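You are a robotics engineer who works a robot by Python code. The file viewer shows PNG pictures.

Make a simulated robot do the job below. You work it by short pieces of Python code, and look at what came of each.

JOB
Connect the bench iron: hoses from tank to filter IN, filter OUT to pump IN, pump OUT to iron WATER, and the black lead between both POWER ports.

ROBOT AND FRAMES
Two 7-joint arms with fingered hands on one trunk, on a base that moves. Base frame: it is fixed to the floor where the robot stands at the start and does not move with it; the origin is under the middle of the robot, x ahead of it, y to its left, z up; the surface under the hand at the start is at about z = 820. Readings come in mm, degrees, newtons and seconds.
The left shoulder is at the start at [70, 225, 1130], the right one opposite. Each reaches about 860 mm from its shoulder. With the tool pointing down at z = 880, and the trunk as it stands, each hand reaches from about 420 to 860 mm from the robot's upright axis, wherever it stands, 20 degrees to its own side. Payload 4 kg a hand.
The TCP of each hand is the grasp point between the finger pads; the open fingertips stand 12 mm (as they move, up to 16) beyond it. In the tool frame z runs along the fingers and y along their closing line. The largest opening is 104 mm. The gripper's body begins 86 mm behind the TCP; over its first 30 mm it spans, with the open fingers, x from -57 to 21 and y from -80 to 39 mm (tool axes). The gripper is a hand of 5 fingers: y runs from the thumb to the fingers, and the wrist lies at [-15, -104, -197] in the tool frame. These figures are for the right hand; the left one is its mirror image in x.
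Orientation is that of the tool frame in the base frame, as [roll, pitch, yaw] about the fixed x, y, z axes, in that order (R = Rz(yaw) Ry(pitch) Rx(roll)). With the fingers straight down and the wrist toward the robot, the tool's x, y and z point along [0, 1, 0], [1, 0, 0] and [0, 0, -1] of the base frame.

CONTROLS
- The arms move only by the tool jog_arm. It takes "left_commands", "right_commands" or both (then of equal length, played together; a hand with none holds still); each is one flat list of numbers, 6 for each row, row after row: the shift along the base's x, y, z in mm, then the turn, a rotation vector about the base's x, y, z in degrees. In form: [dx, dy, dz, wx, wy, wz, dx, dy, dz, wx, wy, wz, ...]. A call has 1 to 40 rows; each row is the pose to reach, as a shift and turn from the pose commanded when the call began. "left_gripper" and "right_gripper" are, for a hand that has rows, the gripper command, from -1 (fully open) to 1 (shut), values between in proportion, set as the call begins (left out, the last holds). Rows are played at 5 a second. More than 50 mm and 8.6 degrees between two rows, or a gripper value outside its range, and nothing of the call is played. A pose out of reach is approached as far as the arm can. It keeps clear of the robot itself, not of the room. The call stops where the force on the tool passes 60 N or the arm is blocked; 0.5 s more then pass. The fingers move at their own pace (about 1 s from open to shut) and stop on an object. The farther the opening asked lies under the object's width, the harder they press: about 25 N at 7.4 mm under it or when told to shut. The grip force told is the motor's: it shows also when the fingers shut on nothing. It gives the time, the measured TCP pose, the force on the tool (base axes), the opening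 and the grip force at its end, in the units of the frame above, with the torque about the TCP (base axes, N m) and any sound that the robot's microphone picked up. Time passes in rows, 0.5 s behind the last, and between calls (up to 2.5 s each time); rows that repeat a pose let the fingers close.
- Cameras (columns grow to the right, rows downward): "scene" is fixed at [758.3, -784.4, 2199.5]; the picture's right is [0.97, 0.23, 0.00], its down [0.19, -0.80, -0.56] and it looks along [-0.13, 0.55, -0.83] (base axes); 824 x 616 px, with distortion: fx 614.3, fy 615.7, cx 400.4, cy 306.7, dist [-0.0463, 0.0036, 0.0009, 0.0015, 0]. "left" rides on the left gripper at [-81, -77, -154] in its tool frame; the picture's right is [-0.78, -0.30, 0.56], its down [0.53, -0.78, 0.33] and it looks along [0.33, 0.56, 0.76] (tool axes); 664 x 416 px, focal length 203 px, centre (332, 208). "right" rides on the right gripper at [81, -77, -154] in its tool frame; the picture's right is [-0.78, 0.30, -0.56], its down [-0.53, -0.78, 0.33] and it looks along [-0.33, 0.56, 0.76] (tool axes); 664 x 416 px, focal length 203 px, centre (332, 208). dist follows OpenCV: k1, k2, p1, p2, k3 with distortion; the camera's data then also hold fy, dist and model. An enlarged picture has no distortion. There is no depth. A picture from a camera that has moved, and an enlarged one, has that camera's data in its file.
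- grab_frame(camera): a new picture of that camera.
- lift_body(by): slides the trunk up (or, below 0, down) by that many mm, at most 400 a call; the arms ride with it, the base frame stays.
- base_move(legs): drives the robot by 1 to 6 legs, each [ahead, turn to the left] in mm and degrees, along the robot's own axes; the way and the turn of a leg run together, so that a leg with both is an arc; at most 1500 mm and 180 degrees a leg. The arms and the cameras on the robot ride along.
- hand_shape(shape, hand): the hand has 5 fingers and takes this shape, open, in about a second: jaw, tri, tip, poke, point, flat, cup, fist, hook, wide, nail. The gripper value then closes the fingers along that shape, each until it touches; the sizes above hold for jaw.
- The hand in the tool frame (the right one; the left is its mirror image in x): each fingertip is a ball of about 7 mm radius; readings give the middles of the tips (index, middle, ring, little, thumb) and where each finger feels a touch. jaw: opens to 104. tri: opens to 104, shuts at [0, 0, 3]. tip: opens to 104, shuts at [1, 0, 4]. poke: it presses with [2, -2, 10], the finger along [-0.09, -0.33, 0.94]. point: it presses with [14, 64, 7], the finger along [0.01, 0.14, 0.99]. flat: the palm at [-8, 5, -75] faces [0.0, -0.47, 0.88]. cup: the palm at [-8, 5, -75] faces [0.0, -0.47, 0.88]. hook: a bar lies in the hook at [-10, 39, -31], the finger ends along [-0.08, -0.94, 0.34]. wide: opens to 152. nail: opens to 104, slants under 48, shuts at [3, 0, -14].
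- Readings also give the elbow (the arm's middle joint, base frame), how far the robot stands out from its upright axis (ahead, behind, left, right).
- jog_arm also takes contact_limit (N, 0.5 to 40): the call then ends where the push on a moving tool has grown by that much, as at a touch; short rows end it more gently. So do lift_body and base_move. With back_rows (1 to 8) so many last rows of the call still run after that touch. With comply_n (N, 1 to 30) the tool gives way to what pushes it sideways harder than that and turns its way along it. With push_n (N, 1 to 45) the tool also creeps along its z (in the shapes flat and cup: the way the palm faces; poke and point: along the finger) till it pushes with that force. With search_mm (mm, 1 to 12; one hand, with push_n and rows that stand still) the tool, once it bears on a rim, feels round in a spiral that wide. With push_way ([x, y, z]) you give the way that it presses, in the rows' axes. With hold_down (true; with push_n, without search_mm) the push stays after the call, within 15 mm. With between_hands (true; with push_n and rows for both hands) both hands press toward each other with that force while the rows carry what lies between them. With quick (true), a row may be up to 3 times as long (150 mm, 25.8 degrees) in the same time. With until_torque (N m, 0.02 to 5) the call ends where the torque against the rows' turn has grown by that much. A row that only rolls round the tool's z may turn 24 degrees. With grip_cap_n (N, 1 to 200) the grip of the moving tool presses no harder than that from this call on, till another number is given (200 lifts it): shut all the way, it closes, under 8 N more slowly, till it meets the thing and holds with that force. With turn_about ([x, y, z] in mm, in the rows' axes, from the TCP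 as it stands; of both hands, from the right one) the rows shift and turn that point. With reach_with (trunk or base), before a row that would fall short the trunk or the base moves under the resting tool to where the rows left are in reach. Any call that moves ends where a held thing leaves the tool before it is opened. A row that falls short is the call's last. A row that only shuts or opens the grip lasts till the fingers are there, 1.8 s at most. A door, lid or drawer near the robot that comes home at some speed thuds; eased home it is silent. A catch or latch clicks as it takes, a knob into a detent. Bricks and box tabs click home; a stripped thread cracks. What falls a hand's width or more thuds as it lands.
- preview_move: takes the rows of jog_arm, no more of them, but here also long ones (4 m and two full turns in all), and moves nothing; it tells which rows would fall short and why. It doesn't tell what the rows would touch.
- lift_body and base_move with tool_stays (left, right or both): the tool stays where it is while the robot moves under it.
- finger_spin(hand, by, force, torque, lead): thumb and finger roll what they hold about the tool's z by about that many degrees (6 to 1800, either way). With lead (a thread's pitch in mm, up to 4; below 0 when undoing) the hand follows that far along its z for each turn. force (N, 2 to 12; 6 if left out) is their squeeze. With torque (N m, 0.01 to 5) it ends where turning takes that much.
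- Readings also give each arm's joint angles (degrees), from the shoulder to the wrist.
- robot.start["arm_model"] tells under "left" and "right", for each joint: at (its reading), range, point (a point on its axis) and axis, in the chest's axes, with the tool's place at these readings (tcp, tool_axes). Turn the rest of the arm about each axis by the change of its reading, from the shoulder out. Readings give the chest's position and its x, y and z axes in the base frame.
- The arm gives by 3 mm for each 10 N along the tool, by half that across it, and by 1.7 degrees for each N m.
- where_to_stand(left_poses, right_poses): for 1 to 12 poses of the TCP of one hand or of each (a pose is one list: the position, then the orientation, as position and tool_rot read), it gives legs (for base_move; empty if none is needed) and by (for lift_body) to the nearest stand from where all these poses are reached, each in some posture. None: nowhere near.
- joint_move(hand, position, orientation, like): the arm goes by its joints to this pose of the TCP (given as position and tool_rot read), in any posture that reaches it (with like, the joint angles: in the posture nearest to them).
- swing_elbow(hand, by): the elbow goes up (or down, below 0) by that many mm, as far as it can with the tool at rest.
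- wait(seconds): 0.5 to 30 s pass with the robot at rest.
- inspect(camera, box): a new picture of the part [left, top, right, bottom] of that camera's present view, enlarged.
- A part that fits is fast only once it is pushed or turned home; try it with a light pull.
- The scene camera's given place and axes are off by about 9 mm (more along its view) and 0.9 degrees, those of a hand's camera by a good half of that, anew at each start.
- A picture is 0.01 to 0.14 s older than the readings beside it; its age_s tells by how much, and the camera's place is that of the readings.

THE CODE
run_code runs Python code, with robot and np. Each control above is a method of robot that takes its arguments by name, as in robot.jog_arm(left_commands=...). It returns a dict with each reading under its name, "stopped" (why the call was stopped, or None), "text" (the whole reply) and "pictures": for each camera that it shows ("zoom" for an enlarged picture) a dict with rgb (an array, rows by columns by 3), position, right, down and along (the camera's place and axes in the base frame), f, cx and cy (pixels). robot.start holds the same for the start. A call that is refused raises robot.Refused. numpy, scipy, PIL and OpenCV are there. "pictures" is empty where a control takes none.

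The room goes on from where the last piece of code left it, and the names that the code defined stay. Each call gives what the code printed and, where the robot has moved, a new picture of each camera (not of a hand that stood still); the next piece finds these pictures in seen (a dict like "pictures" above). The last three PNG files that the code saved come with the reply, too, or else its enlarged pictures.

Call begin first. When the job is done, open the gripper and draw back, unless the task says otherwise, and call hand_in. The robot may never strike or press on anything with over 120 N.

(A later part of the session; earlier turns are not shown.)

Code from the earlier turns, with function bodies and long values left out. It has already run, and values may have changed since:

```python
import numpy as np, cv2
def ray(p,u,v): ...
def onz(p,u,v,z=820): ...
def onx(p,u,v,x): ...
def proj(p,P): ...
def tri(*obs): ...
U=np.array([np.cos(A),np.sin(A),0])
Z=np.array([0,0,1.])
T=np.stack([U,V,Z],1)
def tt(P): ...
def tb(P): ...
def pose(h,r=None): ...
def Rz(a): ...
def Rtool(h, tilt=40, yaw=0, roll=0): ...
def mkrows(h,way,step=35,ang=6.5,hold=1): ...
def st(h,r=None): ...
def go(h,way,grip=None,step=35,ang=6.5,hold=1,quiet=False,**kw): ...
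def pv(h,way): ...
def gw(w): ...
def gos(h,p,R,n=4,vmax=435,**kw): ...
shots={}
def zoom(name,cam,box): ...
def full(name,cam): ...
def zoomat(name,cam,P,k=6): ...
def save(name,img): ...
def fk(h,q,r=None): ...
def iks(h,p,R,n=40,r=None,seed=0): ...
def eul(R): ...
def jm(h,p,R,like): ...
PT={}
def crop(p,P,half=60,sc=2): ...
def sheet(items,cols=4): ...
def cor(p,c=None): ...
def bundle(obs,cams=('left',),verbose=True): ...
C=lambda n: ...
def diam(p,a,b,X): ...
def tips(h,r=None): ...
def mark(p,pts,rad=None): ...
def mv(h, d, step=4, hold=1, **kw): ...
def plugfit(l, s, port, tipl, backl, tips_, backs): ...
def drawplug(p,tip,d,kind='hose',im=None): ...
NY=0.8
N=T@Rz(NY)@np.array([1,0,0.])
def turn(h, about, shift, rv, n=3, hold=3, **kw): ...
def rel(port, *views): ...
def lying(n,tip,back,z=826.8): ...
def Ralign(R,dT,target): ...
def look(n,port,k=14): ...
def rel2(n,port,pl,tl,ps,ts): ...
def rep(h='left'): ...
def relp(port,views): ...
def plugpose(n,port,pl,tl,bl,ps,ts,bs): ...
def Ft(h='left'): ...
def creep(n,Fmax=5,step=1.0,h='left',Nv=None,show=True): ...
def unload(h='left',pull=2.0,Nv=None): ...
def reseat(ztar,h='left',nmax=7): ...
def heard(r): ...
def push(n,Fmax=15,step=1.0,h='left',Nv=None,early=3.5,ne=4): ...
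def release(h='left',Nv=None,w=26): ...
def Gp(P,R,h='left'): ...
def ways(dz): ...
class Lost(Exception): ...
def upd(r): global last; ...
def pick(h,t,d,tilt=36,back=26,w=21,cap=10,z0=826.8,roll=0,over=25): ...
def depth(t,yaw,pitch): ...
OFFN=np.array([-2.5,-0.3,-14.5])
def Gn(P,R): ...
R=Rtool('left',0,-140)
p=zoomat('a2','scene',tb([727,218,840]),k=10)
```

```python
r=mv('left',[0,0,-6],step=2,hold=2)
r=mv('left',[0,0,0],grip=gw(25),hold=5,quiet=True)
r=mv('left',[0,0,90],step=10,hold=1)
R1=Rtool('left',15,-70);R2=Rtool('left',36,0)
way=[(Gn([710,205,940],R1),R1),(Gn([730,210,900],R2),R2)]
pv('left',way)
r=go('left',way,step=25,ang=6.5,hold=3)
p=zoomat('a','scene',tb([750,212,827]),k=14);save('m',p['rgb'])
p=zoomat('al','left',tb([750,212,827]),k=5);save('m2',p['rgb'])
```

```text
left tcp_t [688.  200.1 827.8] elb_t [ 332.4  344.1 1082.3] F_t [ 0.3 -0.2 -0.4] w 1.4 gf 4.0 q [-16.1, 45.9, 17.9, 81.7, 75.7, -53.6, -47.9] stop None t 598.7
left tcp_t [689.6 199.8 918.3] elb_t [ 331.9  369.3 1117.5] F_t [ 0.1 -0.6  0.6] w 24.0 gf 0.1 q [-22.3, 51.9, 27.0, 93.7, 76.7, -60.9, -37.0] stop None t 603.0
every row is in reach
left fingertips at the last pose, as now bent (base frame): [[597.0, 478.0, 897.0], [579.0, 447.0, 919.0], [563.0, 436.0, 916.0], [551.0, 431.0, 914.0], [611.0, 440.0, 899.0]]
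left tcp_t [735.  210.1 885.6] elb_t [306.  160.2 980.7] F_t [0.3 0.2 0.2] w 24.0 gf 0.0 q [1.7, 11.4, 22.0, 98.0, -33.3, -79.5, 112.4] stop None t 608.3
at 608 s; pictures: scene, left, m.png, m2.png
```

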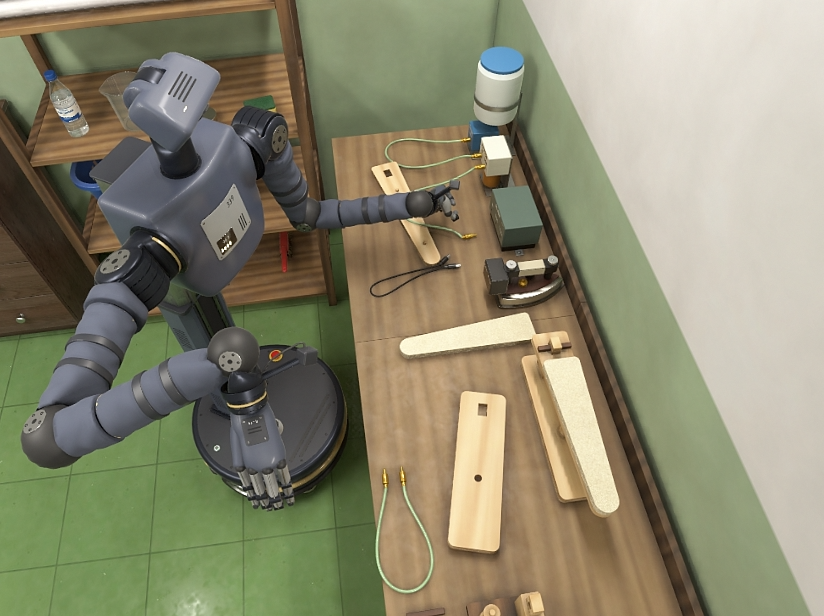

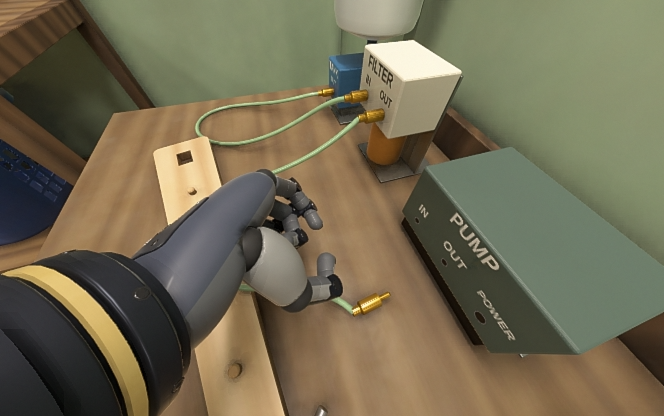

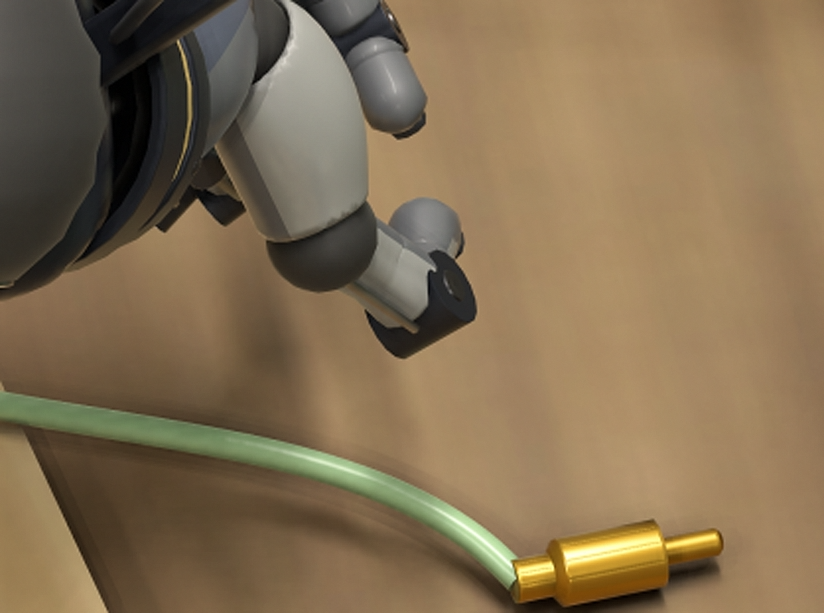

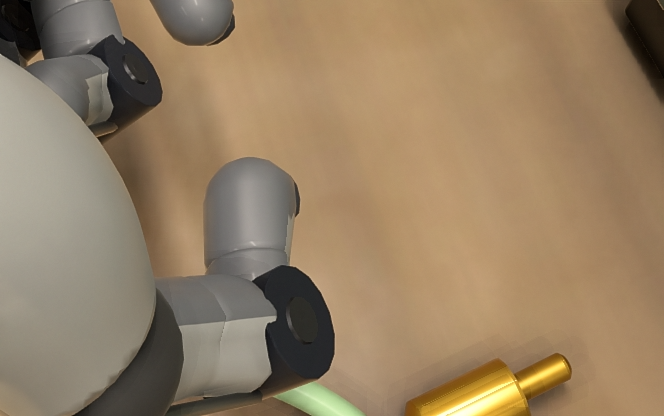

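```python
t,d,yaw=lying('a',(722,542),(515,582))
def pickn(t,d,tilt=30,back=26,w=26,cap=6,z0=826.8,roll=0,over=30,h='left',close=True):
    dd=tt(d);yaw=np.degrees(np.arctan2(dd[1],dd[0]));G=t-d*back;G[2]=z0
    R=Rtool(h,tilt,yaw,roll)
    r=go(h,[(G-R@OFFN+Z*over,R)],grip=gw(w),step=25,hold=3,quiet=True)
    r=go(h,[(G-R@OFFN+Z*9,R)],step=8,hold=1,quiet=True)
    r=mv(h,[0,0,-12],step=1,contact_limit=2,quiet=True);print('G',tt(G),[tt(x) for x in tips(h)]);rep(h)
    save('m0',zoom('tmp',h,LBN)['rgb'])
    if close:
        r=mv(h,[0,0,0],hold=10,grip=1,grip_cap_n=cap,push_n=2,push_way=[0,0,-1]);rep(h)
    return r
LBN=[270,200,380,269]
r=pickn(t,d)
save('m',zoom('tmp','left',LBN)['rgb'])
r=mv('left',[0,0,8],step=2,hold=2);rep()
save('m2',zoom('tmp','left',LBN)['rgb'])
```

```text
tip [793.  160.9 826.8] len 45.84218843765312 yaw 6.563284660283531
G [767.2 157.9 826.8] [array([766.3, 177.1, 830.5]), array([771.3, 135.6, 832.6])]
   tips [-1.5, 20.3, -13.3] [-2.6, -21.5, -15.1] touch [] z [np.float64(830.5), np.float64(832.6)]
left tcp_t [772.9 159.  818.9] elb_t [ 373.7  115.5 1002.4] F_t [ 0.1 -0.1  2. ] w 6.9 gf 5.7 q [16.5, 11.3, 14.4, 71.3, -38.8, -81.3, 124.7] stop None t 617.2
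   tips [-2.8, 9.2, -12.9] [-3.6, -13.5, -15.1] touch [(0, [-2.3, 4.7, -9.7]), (4, [-3.4, -9.3, -10.6])] z [np.float64(831.5), np.float64(833.8)]
left tcp_t [772.8 160.1 824.6] elb_t [376.2 122.7 999.3] F_t [-0.1  0.   0. ] w 6.9 gf 2.6 q [16.0, 12.4, 13.0, 73.0, -37.2, -83.2, 124.6] stop None t 618.5
   tips [-3.9, 10.0, -13.2] [-3.6, -13.5, -15.1] touch [(0, [-2.5, 4.6, -10.3]), (4, [-3.3, -8.5, -10.5])] z [np.float64(838.0), np.float64(839.5)]
at 619 s; pictures: scene, left, m0.png, m.png, m2.png
```

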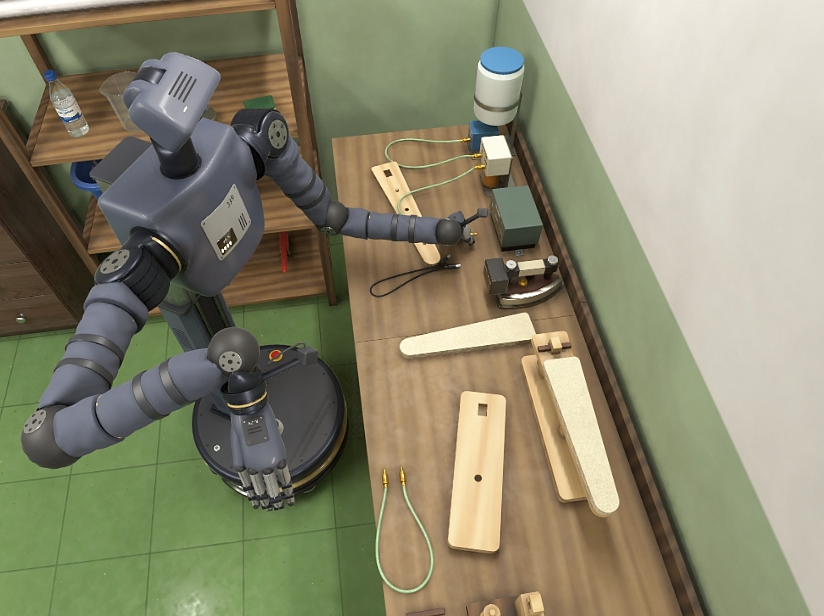

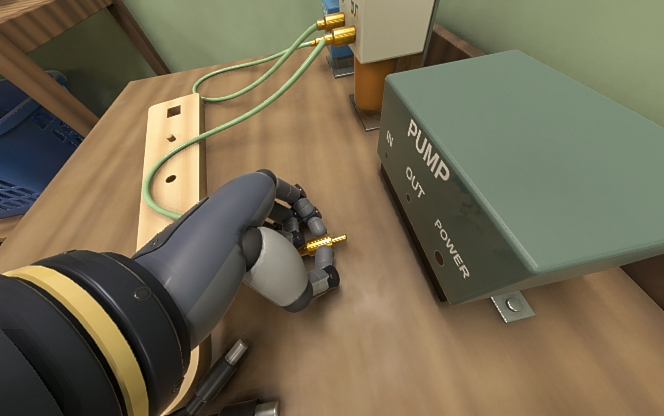

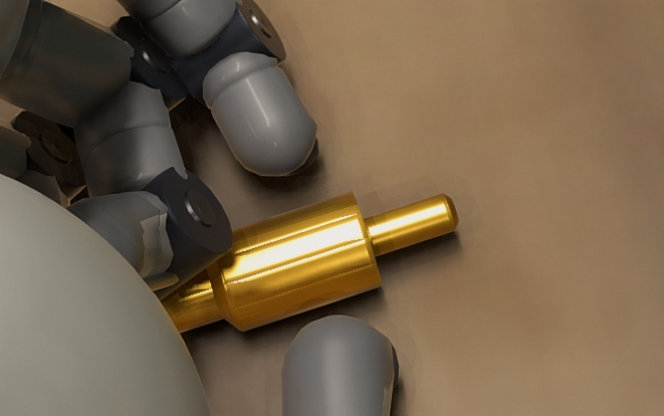

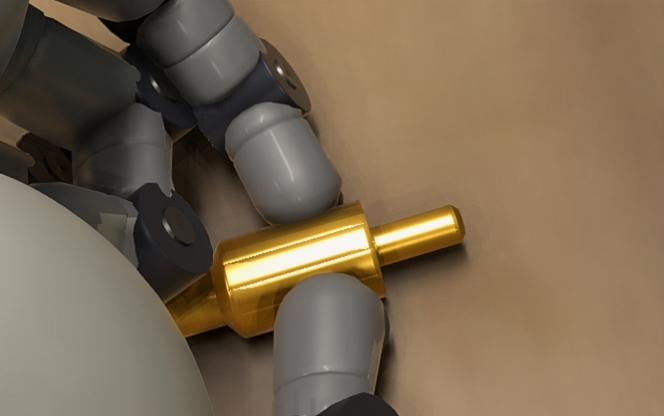

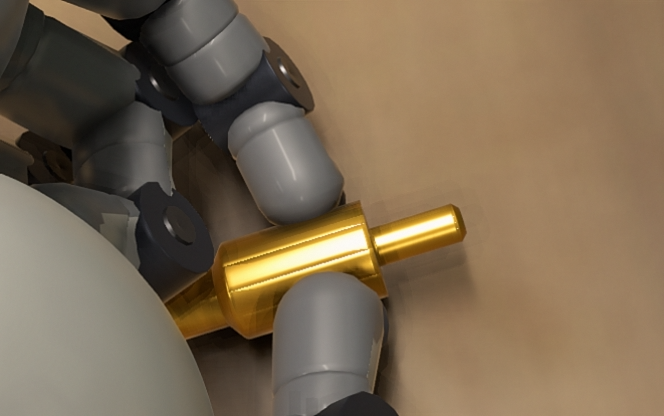

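```python
r=mv('left',[0,0,-10],step=1,contact_limit=1.5);rep()
r=mv('left',[0,0,0],grip=gw(26),hold=5,quiet=True)
r=mv('left',[0,0,12],step=4,hold=2,quiet=True)
R=Rtool('left',17,yaw,2)
G=t-d*26
r=go('left',[(G-R@OFFN+Z*22,R)],step=8,ang=4,hold=3)
p=zoom('a','left',LBN);save('m',drawplug(p,t,d))
p=zoomat('as','scene',G,k=14);save('m2',p['rgb'])
```

```text
left tcp_t [774.1 158.  817.6] elb_t [ 376.1  122.9 1001.6] F_t [ 0.6 -0.2  0.1] w 6.9 gf 3.3 q [16.4, 12.4, 13.0, 71.2, -37.4, -82.0, 125.4] stop stopped in row 10 (left hand): the force on the tool changed by as much as was asked; the commanded pose now lies on the row's line, as far along as the tool got t 621.0
   tips [-3.9, 10.0, -13.2] [-3.6, -13.5, -15.1] touch [(0, [-1.6, 4.7, -9.8]), (4, [-3.7, -9.0, -10.5])] z [np.float64(831.0), np.float64(832.5)]
left tcp_t [769.1 158.5 834.5] elb_t [ 408.9  113.7 1015.6] F_t [ 0.1 -0.1  0.1] w 26.2 gf 0.2 q [22.3, 13.9, 13.6, 68.3, -34.7, -91.9, 113.4] stop None t 625.6
at 626 s; pictures: scene, left, m.png, m2.png
```

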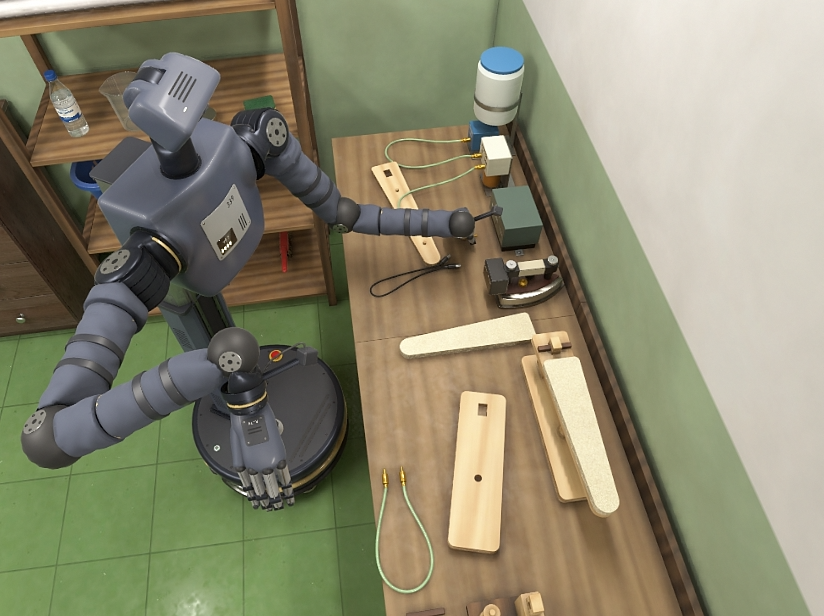

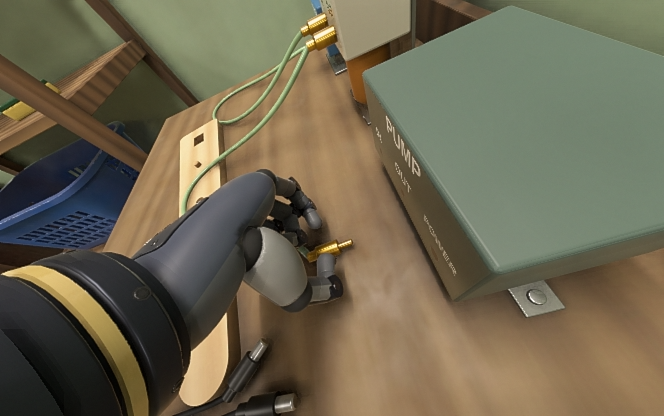

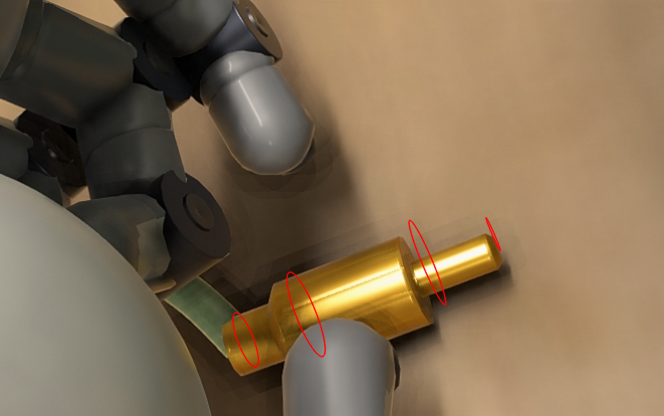

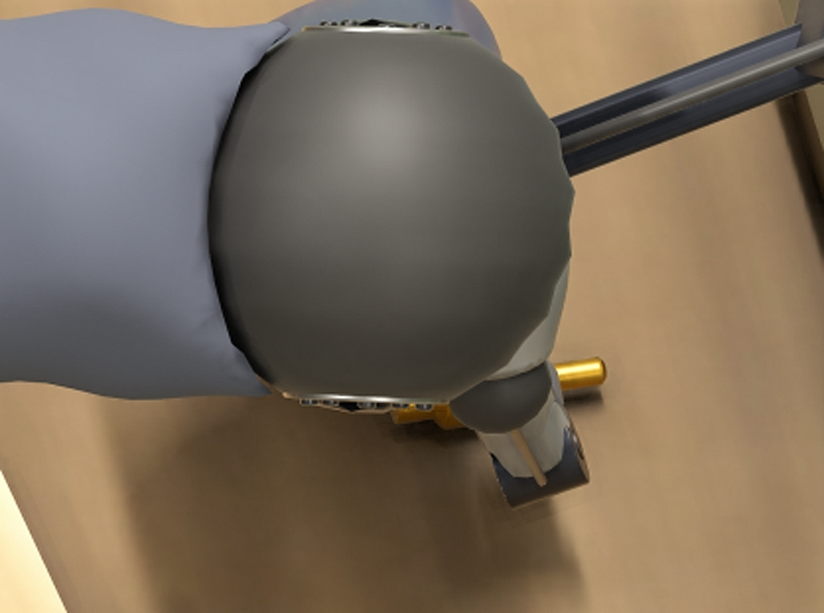

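```python
t,d,yaw=lying('a',(496,250),(232,350))
r=pickn(t,d,tilt=17,roll=2,back=26.5,over=20,close=False)
r=mv('left',[0,0,0],hold=10,grip=1,grip_cap_n=5,push_n=2.5,push_way=[0,0,-1]);rep()
save('m',zoom('tmp','left',LBN)['rgb'])
r=mv('left',[0,0,8],step=2,hold=2);rep()
save('m2',zoom('tmp','left',LBN)['rgb'])
```

```text
tip [792.1 157.9 826.8] len 46.491581697683046 yaw 4.083500974263124
G [765.7 156.  826.8] [array([764.1, 177. , 829.3]), array([766.5, 135.7, 828.1])]
   tips [-2.4, 20.9, -14.7] [-2.2, -20.5, -15.0] touch [(4, [1.9, -22.8, -7.3])] z [np.float64(829.3), np.float64(828.1)]
left tcp_t [765.8 159.3 815.2] elb_t [ 400.4  114.5 1011.7] F_t [0.1 0.3 2.9] w 8.9 gf 5.0 q [20.8, 13.5, 13.1, 66.7, -34.6, -88.2, 114.1] stop None t 634.0
   tips [-2.5, 11.2, -13.1] [-2.6, -13.8, -15.6] touch [(0, [-2.8, 7.0, -11.8]), (4, [-3.3, -9.4, -14.2])] z [np.float64(828.8), np.float64(830.4)]
left tcp_t [767.2 156.9 819.4] elb_t [ 401.6  114.5 1014.6] F_t [-0.4 -0.   0. ] w 8.8 gf 5.1 q [20.8, 13.6, 13.3, 67.9, -34.6, -89.1, 113.2] stop None t 635.3
   tips [-2.5, 11.2, -13.1] [-2.6, -13.8, -15.6] touch [(0, [-3.1, 5.8, -12.5]), (4, [-3.4, -7.4, -14.5])] z [np.float64(833.0), np.float64(834.6)]
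at 635 s; pictures: scene, left, m0.png, m.png, m2.png
```

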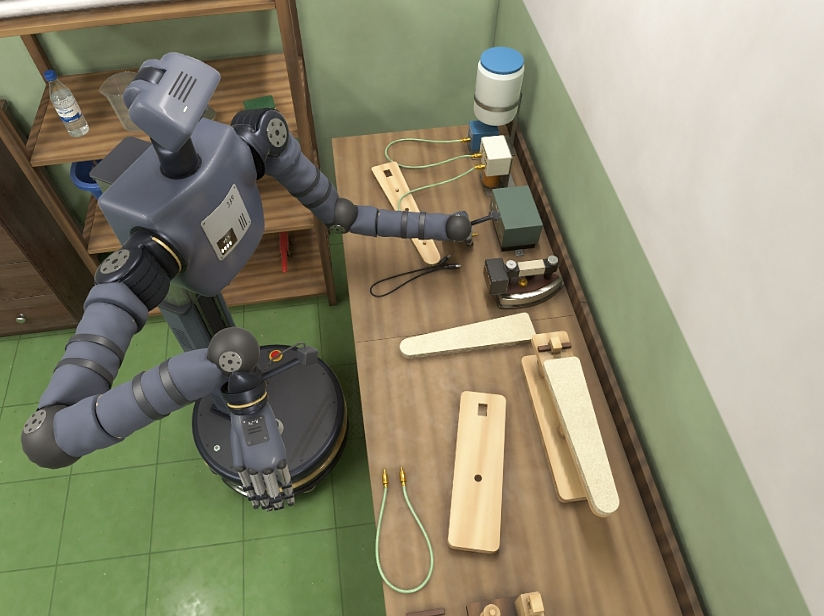

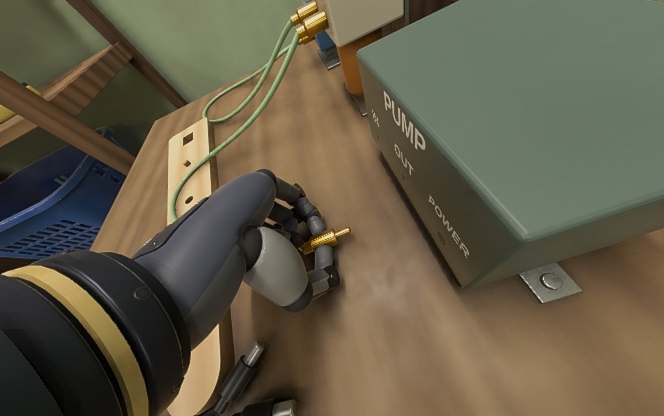

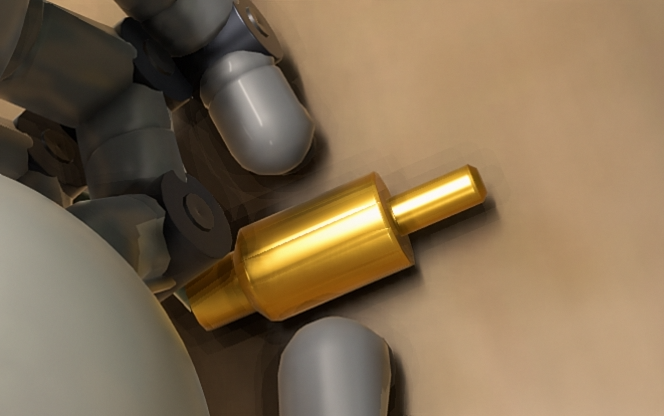

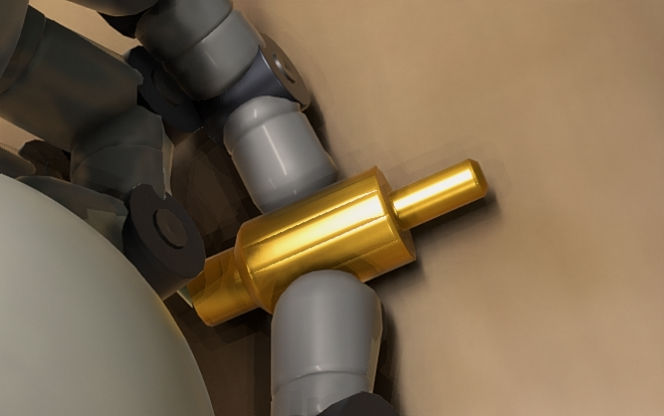

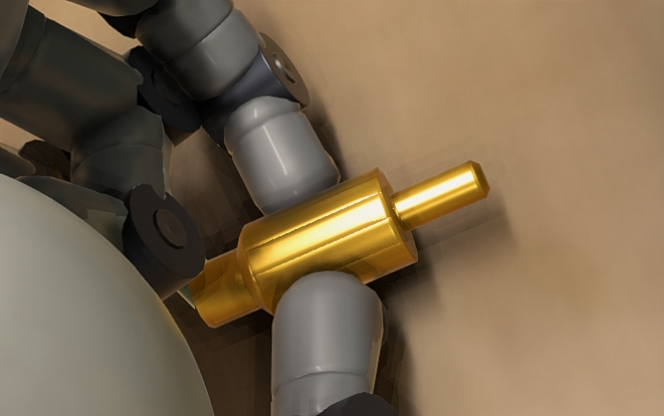

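```python
ims=[]
for c in (10,16,200):
    r=mv('left',[0,0,0],hold=5,grip=1,grip_cap_n=c);rep()
    ims.append((zoom('tmp','left',LBN)['rgb'][60:380,140:560],str(c)))
save('m',sheet(ims,3))
```

```text
left tcp_t [767.  156.8 819.2] elb_t [ 401.6  114.5 1014.6] F_t [-0.1 -0.   0.1] w 8.5 gf 9.9 q [20.8, 13.6, 13.3, 67.8, -34.6, -89.1, 113.3] stop None t 636.6
   tips [-4.7, 10.9, -13.3] [-1.3, -14.7, -15.4] touch [(0, [-2.7, 6.6, -12.9]), (4, [-1.8, -7.3, -13.9])] z [np.float64(833.7), np.float64(833.8)]
left tcp_t [767.  156.8 819.2] elb_t [ 401.6  114.5 1014.6] F_t [ 0.2 -0.1 -0.3] w 7.7 gf 16.2 q [20.8, 13.6, 13.3, 67.8, -34.6, -89.1, 113.3] stop None t 637.9
   tips [-3.4, 9.8, -13.2] [-2.7, -13.4, -15.3] touch [(0, [-3.3, 5.7, -12.9]), (4, [-2.8, -7.8, -14.0])] z [np.float64(833.1), np.float64(834.1)]
left tcp_t [767.  156.8 819.2] elb_t [ 401.6  114.5 1014.6] F_t [-0.1  0.1 -0.5] w 6.3 gf 25.7 q [20.8, 13.6, 13.3, 67.8, -34.6, -89.1, 113.3] stop None t 639.2
   tips [-3.6, 9.9, -13.5] [-1.0, -13.1, -14.3] touch [(0, [-2.8, 5.8, -13.2]), (4, [-1.8, -9.1, -13.0])] z [np.float64(833.5), np.float64(832.7)]
at 639 s; pictures: scene, m.png
```

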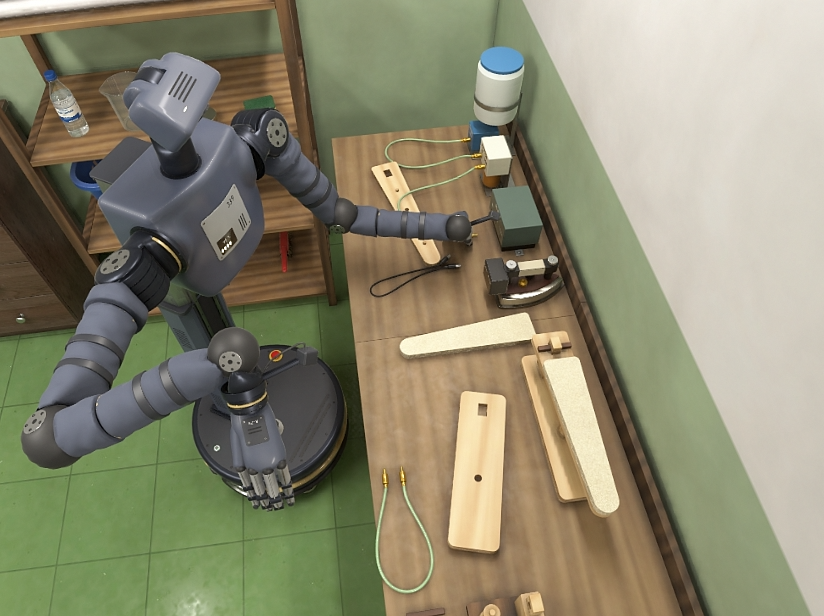

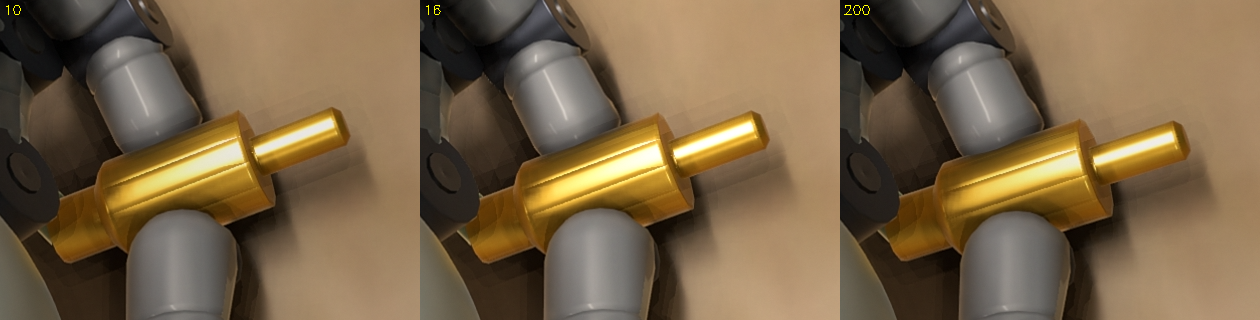

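```python
port=PT['pin'];print(tt(port))
R=Rtool('left',30,-3,2)
r=mv('left',[0,0,25],step=5,hold=0,quiet=True)
r=go('left',[(Gn(tt(port)+[-52,0,-4],R),R)],step=6,ang=2.5,hold=4);rep()
p=zoom('h1','left',LBN);save('m',mark(p,[port]))
p=zoomat('h1s','scene',port-U*25,k=14);save('m2',mark(p,[port]))
```

```text
[845.8 219.2 865.1]
left tcp_t [799.3 218.9 846.9] elb_t [ 374.5  166.2 1003.7] F_t [ 0.3 -0.  -0.2] w 6.2 gf 24.9 q [12.1, 18.8, 17.8, 76.3, -30.7, -74.2, 112.2] stop None t 644.1
   tips [-2.7, 9.8, -12.9] [-1.0, -13.1, -14.3] touch [(0, [-2.8, 6.8, -13.0]), (4, [-2.1, -9.0, -13.1])] z [np.float64(859.7), np.float64(859.3)]
at 644 s; pictures: scene, left, m.png, m2.png
```

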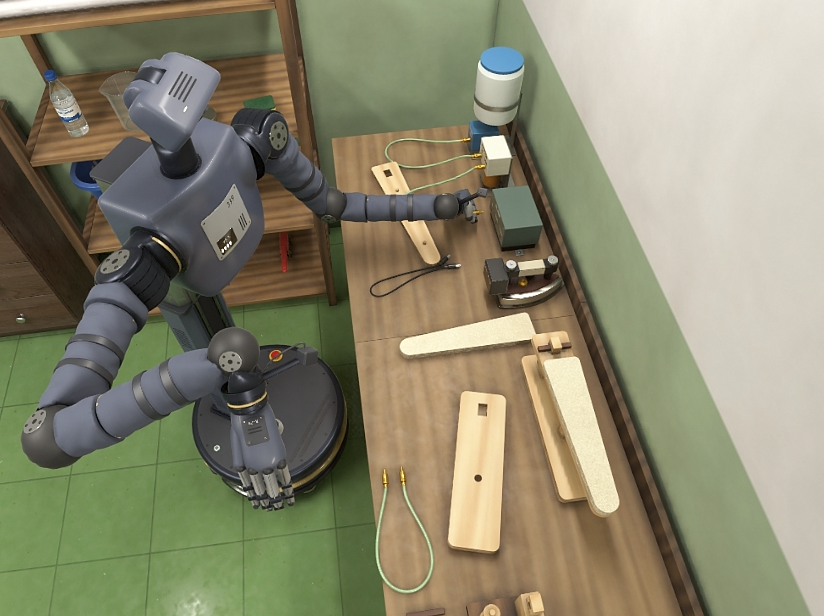

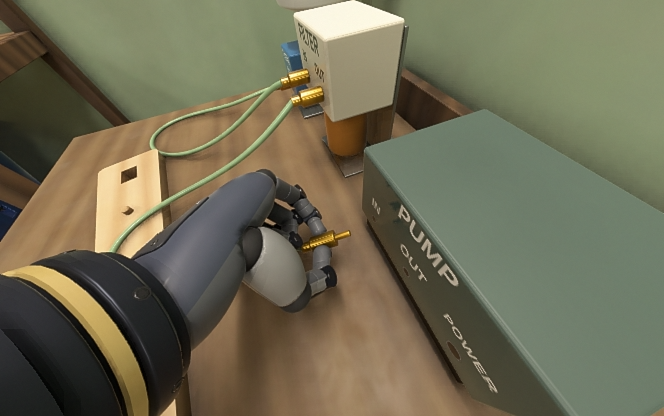

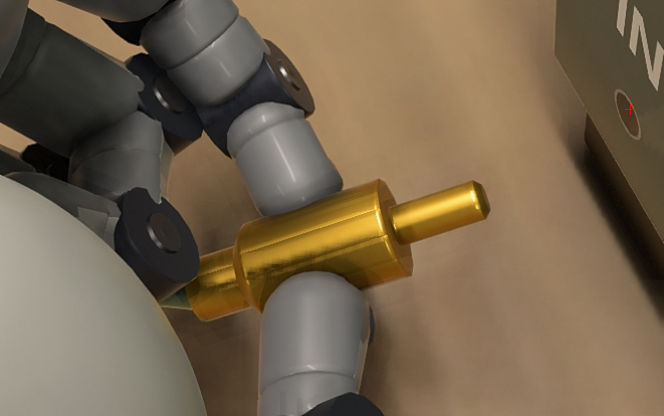

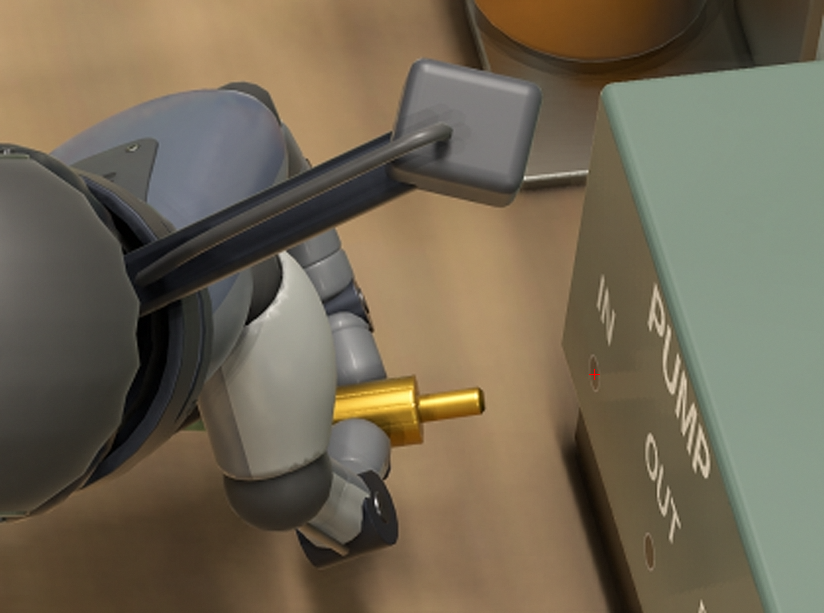

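```python
def axis2(n,port,pl,tl,bl,ps,ts,bs):
    t,e1=relp(port,[(n,pl,tl),(n+'s',ps,ts)]);ns=[]
    for k,a,b in ((n,tl,bl),(n+'s',ts,bs)):
        q=C(k);ns.append(np.cross(ray(q,*a)[1],ray(q,*b)[1]))
    d=np.cross(*ns);d/=np.linalg.norm(d);d=tt(d);d*=np.sign(d[0])
    yaw=np.degrees(np.arctan2(d[1],d[0]));pitch=np.degrees(np.arcsin(d[2]))
    print('tip-port',tt(t-port),e1,'yaw %.1f pitch %.1f'%(yaw,pitch));return t,yaw,pitch
for sl in (.11,.135,.16):
    t,yw,pt=axis2('h1',port,(627,114),(482,199),(197,287),(595,373),(483,401),(383,401+100*sl))
t,yw,pt=axis2('h1',port,(627,114),(482,199),(197,287),(595,373),(483,401),(383,414.5));depth(t,yw,pt)
d=T@Rz(yw)@np.array([np.cos(np.radians(pt)),0,np.sin(np.radians(pt))])
save('m',drawplug(shots['h1'],t,d));save('m2',drawplug(shots['h1s'],t,d))
```

```text
tip-port [-25.7  -5.6   0.8] [0.1, 0.1] yaw -8.2 pitch 9.8
tip-port [-25.7  -5.6   0.8] [0.1, 0.1] yaw -10.8 pitch 14.5
tip-port [-25.7  -5.6   0.8] [0.1, 0.1] yaw -13.4 pitch 19.1
tip-port [-25.7  -5.6   0.8] [0.1, 0.1] yaw -10.8 pitch 14.5
grip from tip 27.1 axis minus tips [ 0.4  1.5 -0.3]
at 644 s; pictures: m.png, m2.png
```

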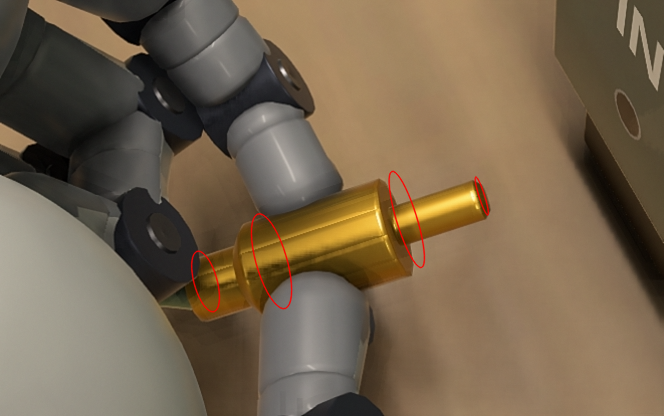

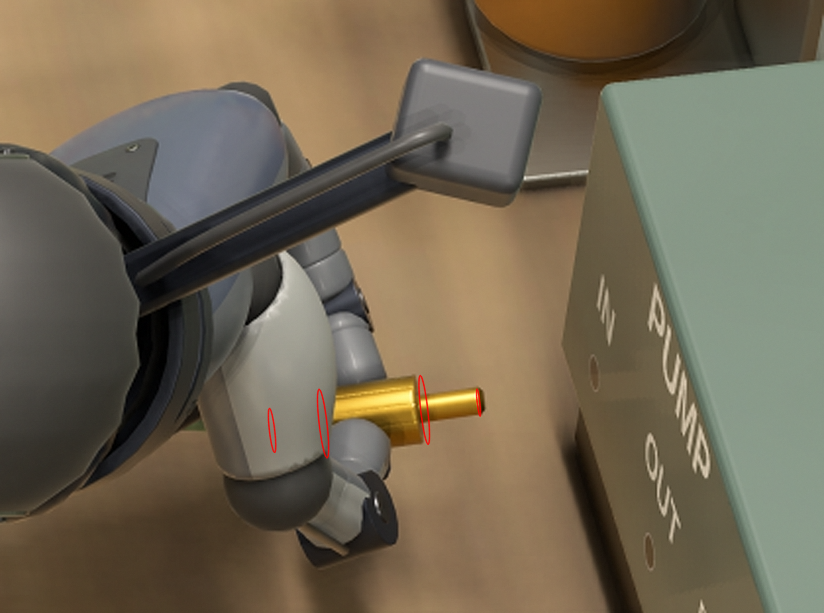

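```python
def tipT(t,h='left'):
    p,R=pose(h);return R.T@(t-p)
def tipW(x,h='left'):
    p,R=pose(h);return p+R@x
xt=tipT(t);dT=pose('left')[1].T@d
r=turn('left',t,tt(port-N*9-t),[0,0,NY-yw],n=6);rep()
print(tt(tipW(xt)-port),tt(pose('left')[1]@dT))
look('h2',port)
save('m0',shots['h2s']['rgb'])
```

```text
left tcp_t [815.4 219.4 846.6] elb_t [ 412.1  137.  1021.5] F_t [-0.3  0.3 -0.1] w 5.9 gf 24.9 q [21.5, 17.8, 17.6, 64.8, -37.6, -79.1, 121.1] stop None t 646.0
   tips [-2.7, 9.8, -12.9] [-2.6, -12.8, -14.3] touch [(0, [-3.1, 5.2, -13.2]), (4, [-1.1, -8.9, -12.6])] z [np.float64(859.4), np.float64(859.8)]
[-8.9 -0.8  0.4] [1.  0.  0.2]
at 646 s; pictures: scene, left, m.png, m2.png, m0.png
```

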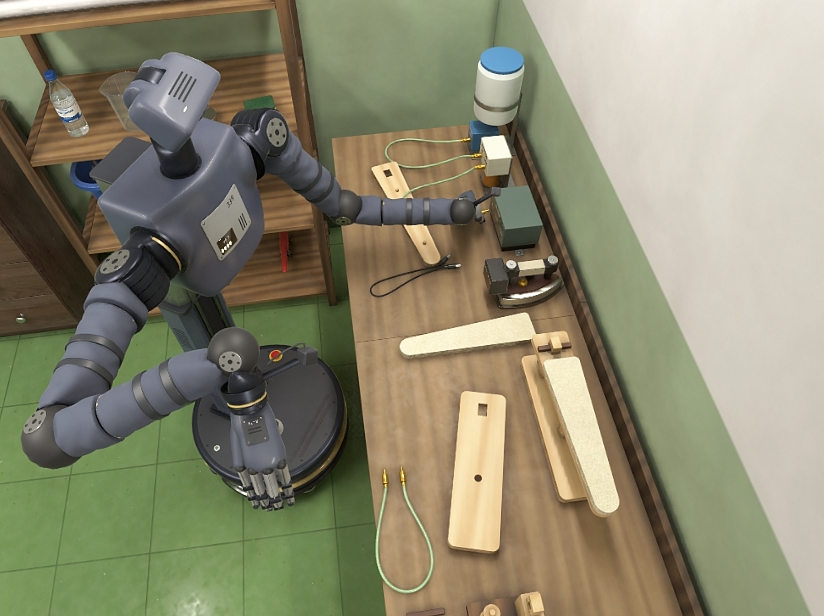

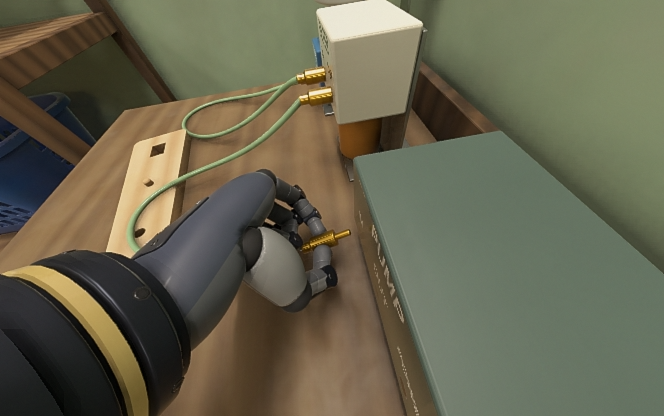

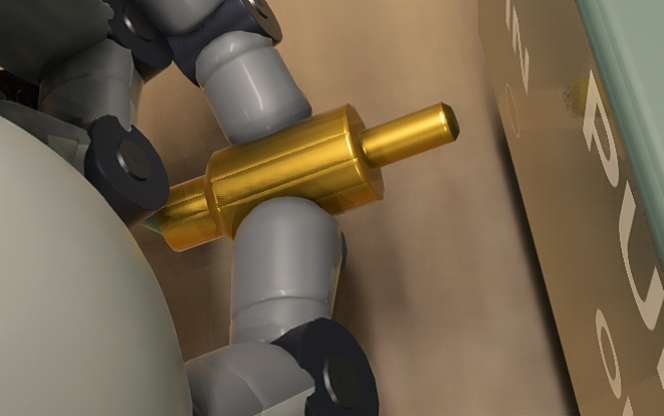

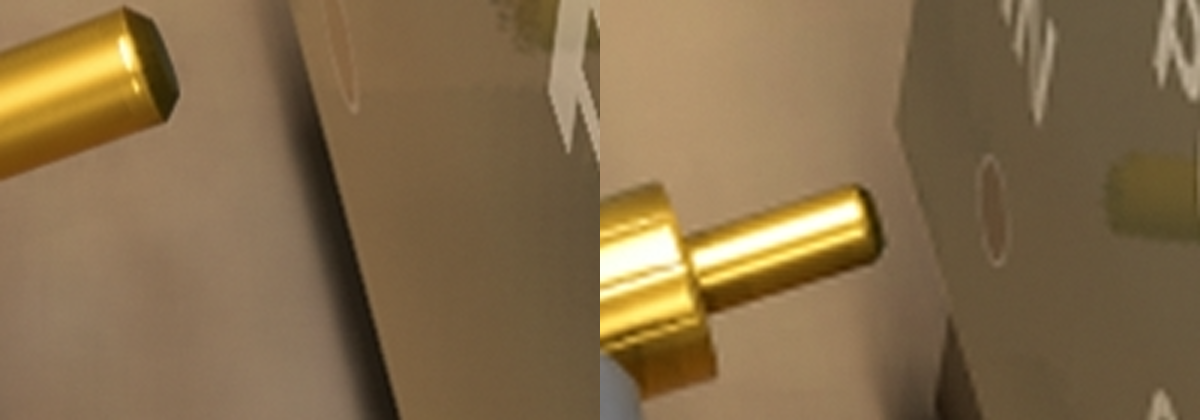

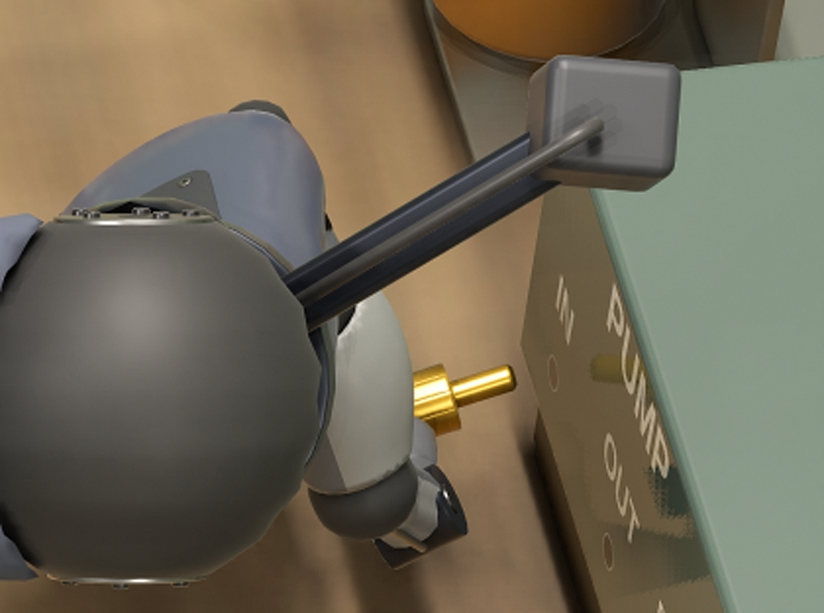

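```python
e=rel2('h2',port,(337,35),(168,60),(993,211),(877,221))
xt=tipT(port+tb(e))
r=turn('left',tipW(xt),-e-tt(N)*2.0,[0,4,0],n=5);print(tt(tipW(xt)-port))
def look(n,port,k=14,box=None):
    p=zoom(n,'left',box or LBN);z=zoomat(n+'s','scene',port-U*15,k=k)
    u,v=proj(cor(p),port);u=int(np.clip(u-120,0,464));v=int(np.clip(v-70,0,276));shots[n]['org']=(u,v)
    a=cv2.resize(p['rgb'][v:v+140,u:u+200],None,fx=3,fy=3,interpolation=cv2.INTER_CUBIC)
    u,v=proj(cor(z),port);u=int(u)-130;v=int(v)-70;b=cv2.resize(z['rgb'][v:v+140,u:u+200],None,fx=3,fy=3,interpolation=cv2.INTER_CUBIC)
    shots[n+'s']['org']=(u,v)
    save('m',p['rgb']);save('m2',np.hstack([a,b]))
look('h2',port)
```

```text
tip-port [-8.3  0.4 -0.3] [0.0, 0.0]
left tcp_t [818.9 219.1 848.7] elb_t [ 429.6  132.7 1030.3] F_t [-0.1 -0.  -0.3] w 5.9 gf 24.9 q [24.7, 18.7, 17.4, 61.2, -36.9, -81.0, 117.9] stop None t 647.7
[-3.6  0.1  0.2]
at 648 s; pictures: scene, left, m.png, m2.png
```

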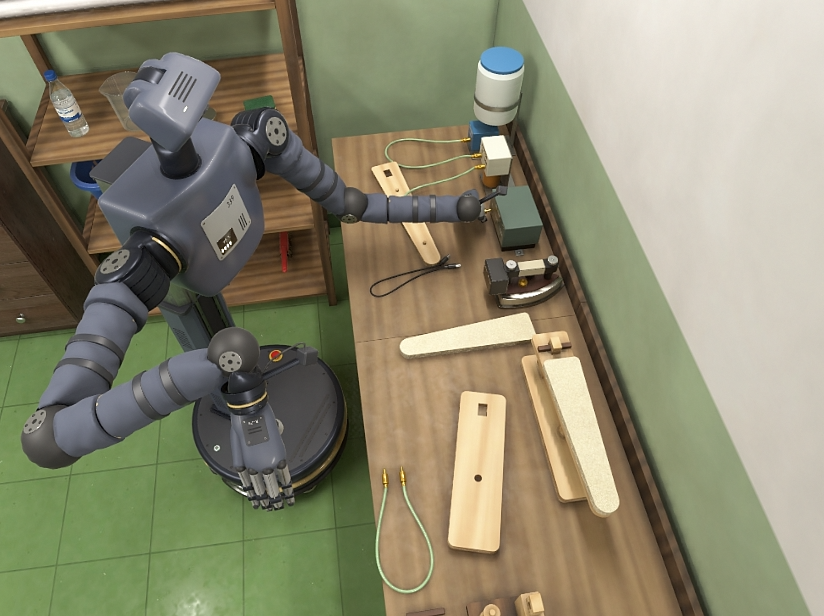

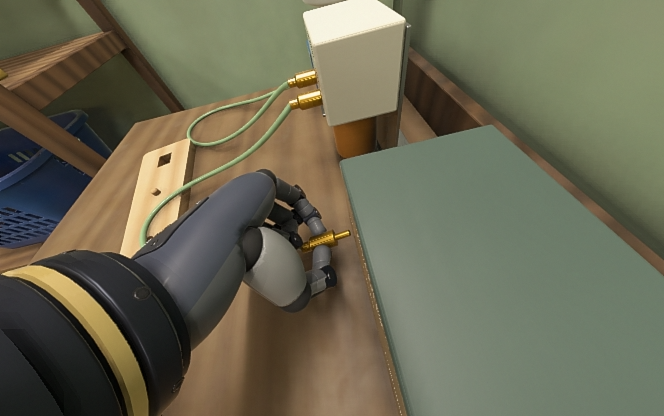

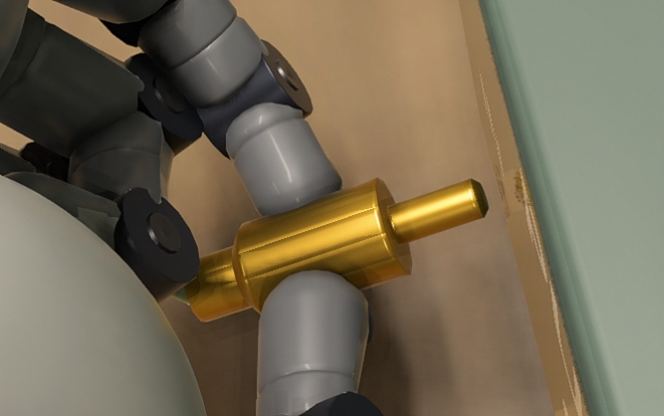

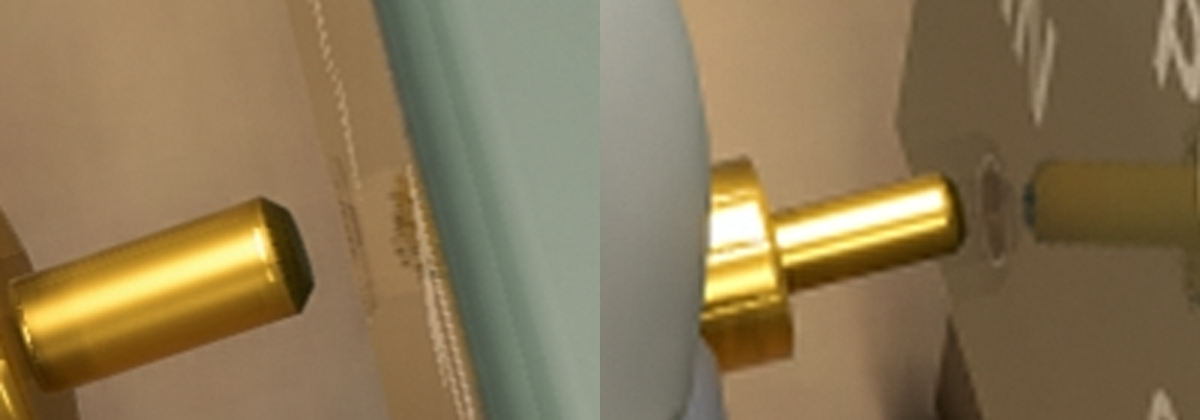

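```python
e=rel2('h2',port,(353,236),(300,248),(993,211),(958,212))
xt=tipT(port+tb(e))
r=turn('left',tipW(xt),-e-tt(N)*2.0,[0,8,0],n=6);print(tt(tipW(xt)-port),tt(pose('left')[1]@dT))
def trim(port,gap,xt,h='left',n=3,Nv=None):
    Nv=N if Nv is None else Nv
    for i in range(n):
        e=tt(tipW(xt,h)-(port-Nv*gap))
        if np.abs(e[1:]).max()<0.25 and abs(e[0])<0.8: break
        mv(h,-0.8*e,step=1,hold=3,quiet=True)
    print('tip-port',tt(tipW(xt,h)-port))
trim(port,1.5,xt)
look('h2',port)
```

```text
tip-port [-2.7 -0.4  0.6] [0.0, 0.0]
left tcp_t [819.7 220.9 851. ] elb_t [ 449.3  125.7 1047.9] F_t [ 0.  -0.1 -0.2] w 5.8 gf 25.2 q [30.0, 20.0, 16.8, 55.0, -36.3, -85.5, 112.1] stop None t 649.6
[ 0.3  1.5 -0.6] [1. 0. 0.]
tip-port [-0.4 -1.4 -0. ]
at 653 s; pictures: scene, left, m.png, m2.png
```

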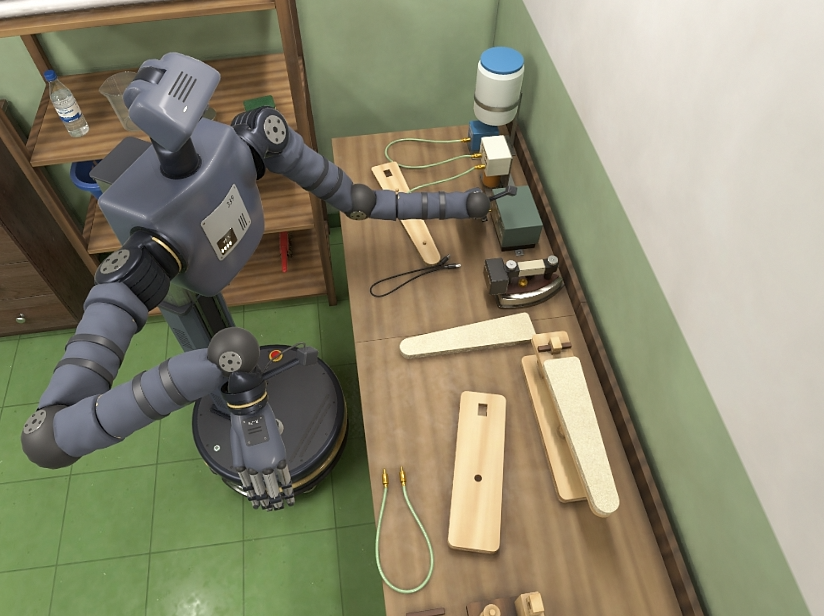

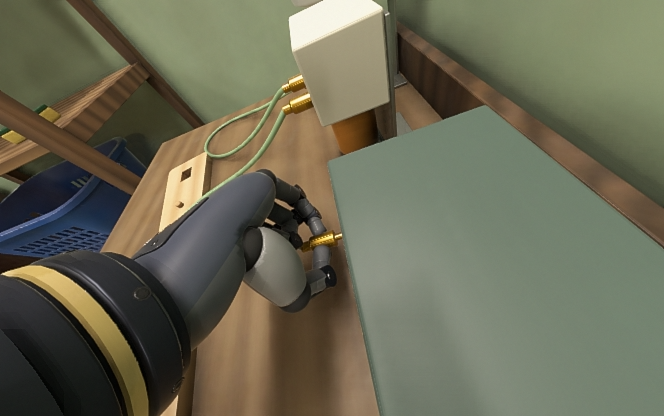

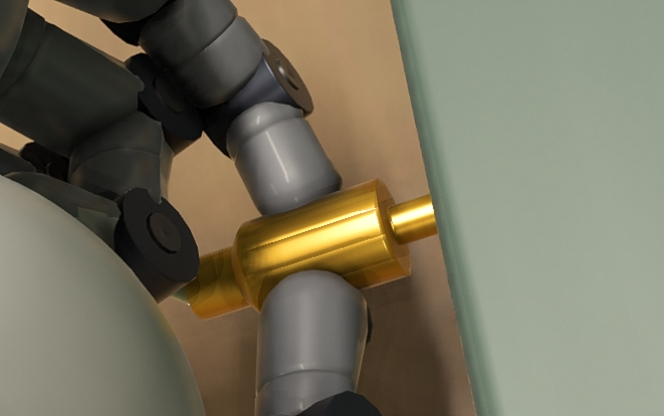

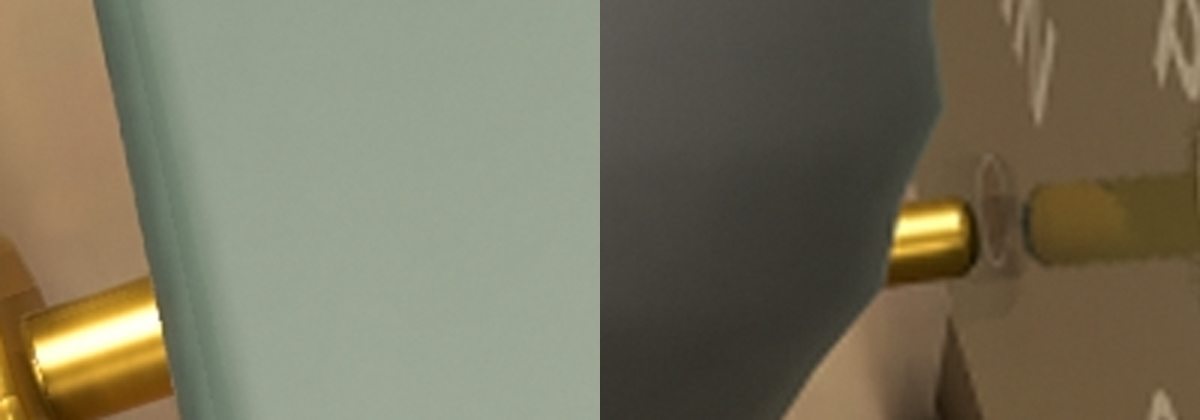

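```python
r=mv('left',[0,1.6,0.6],step=1,hold=3);print(tt(tipW(xt)-port))
look('h2',port)
```

```text
left tcp_t [818.2 221.3 852.7] elb_t [ 453.6  124.4 1046.3] F_t [ 0.2 -0.2 -0.5] w 5.8 gf 25.0 q [29.7, 20.0, 17.0, 55.7, -36.2, -85.7, 111.9] stop None t 654.0
[-1.2  1.9  1.1]
at 654 s; pictures: scene, m.png, m2.png
```

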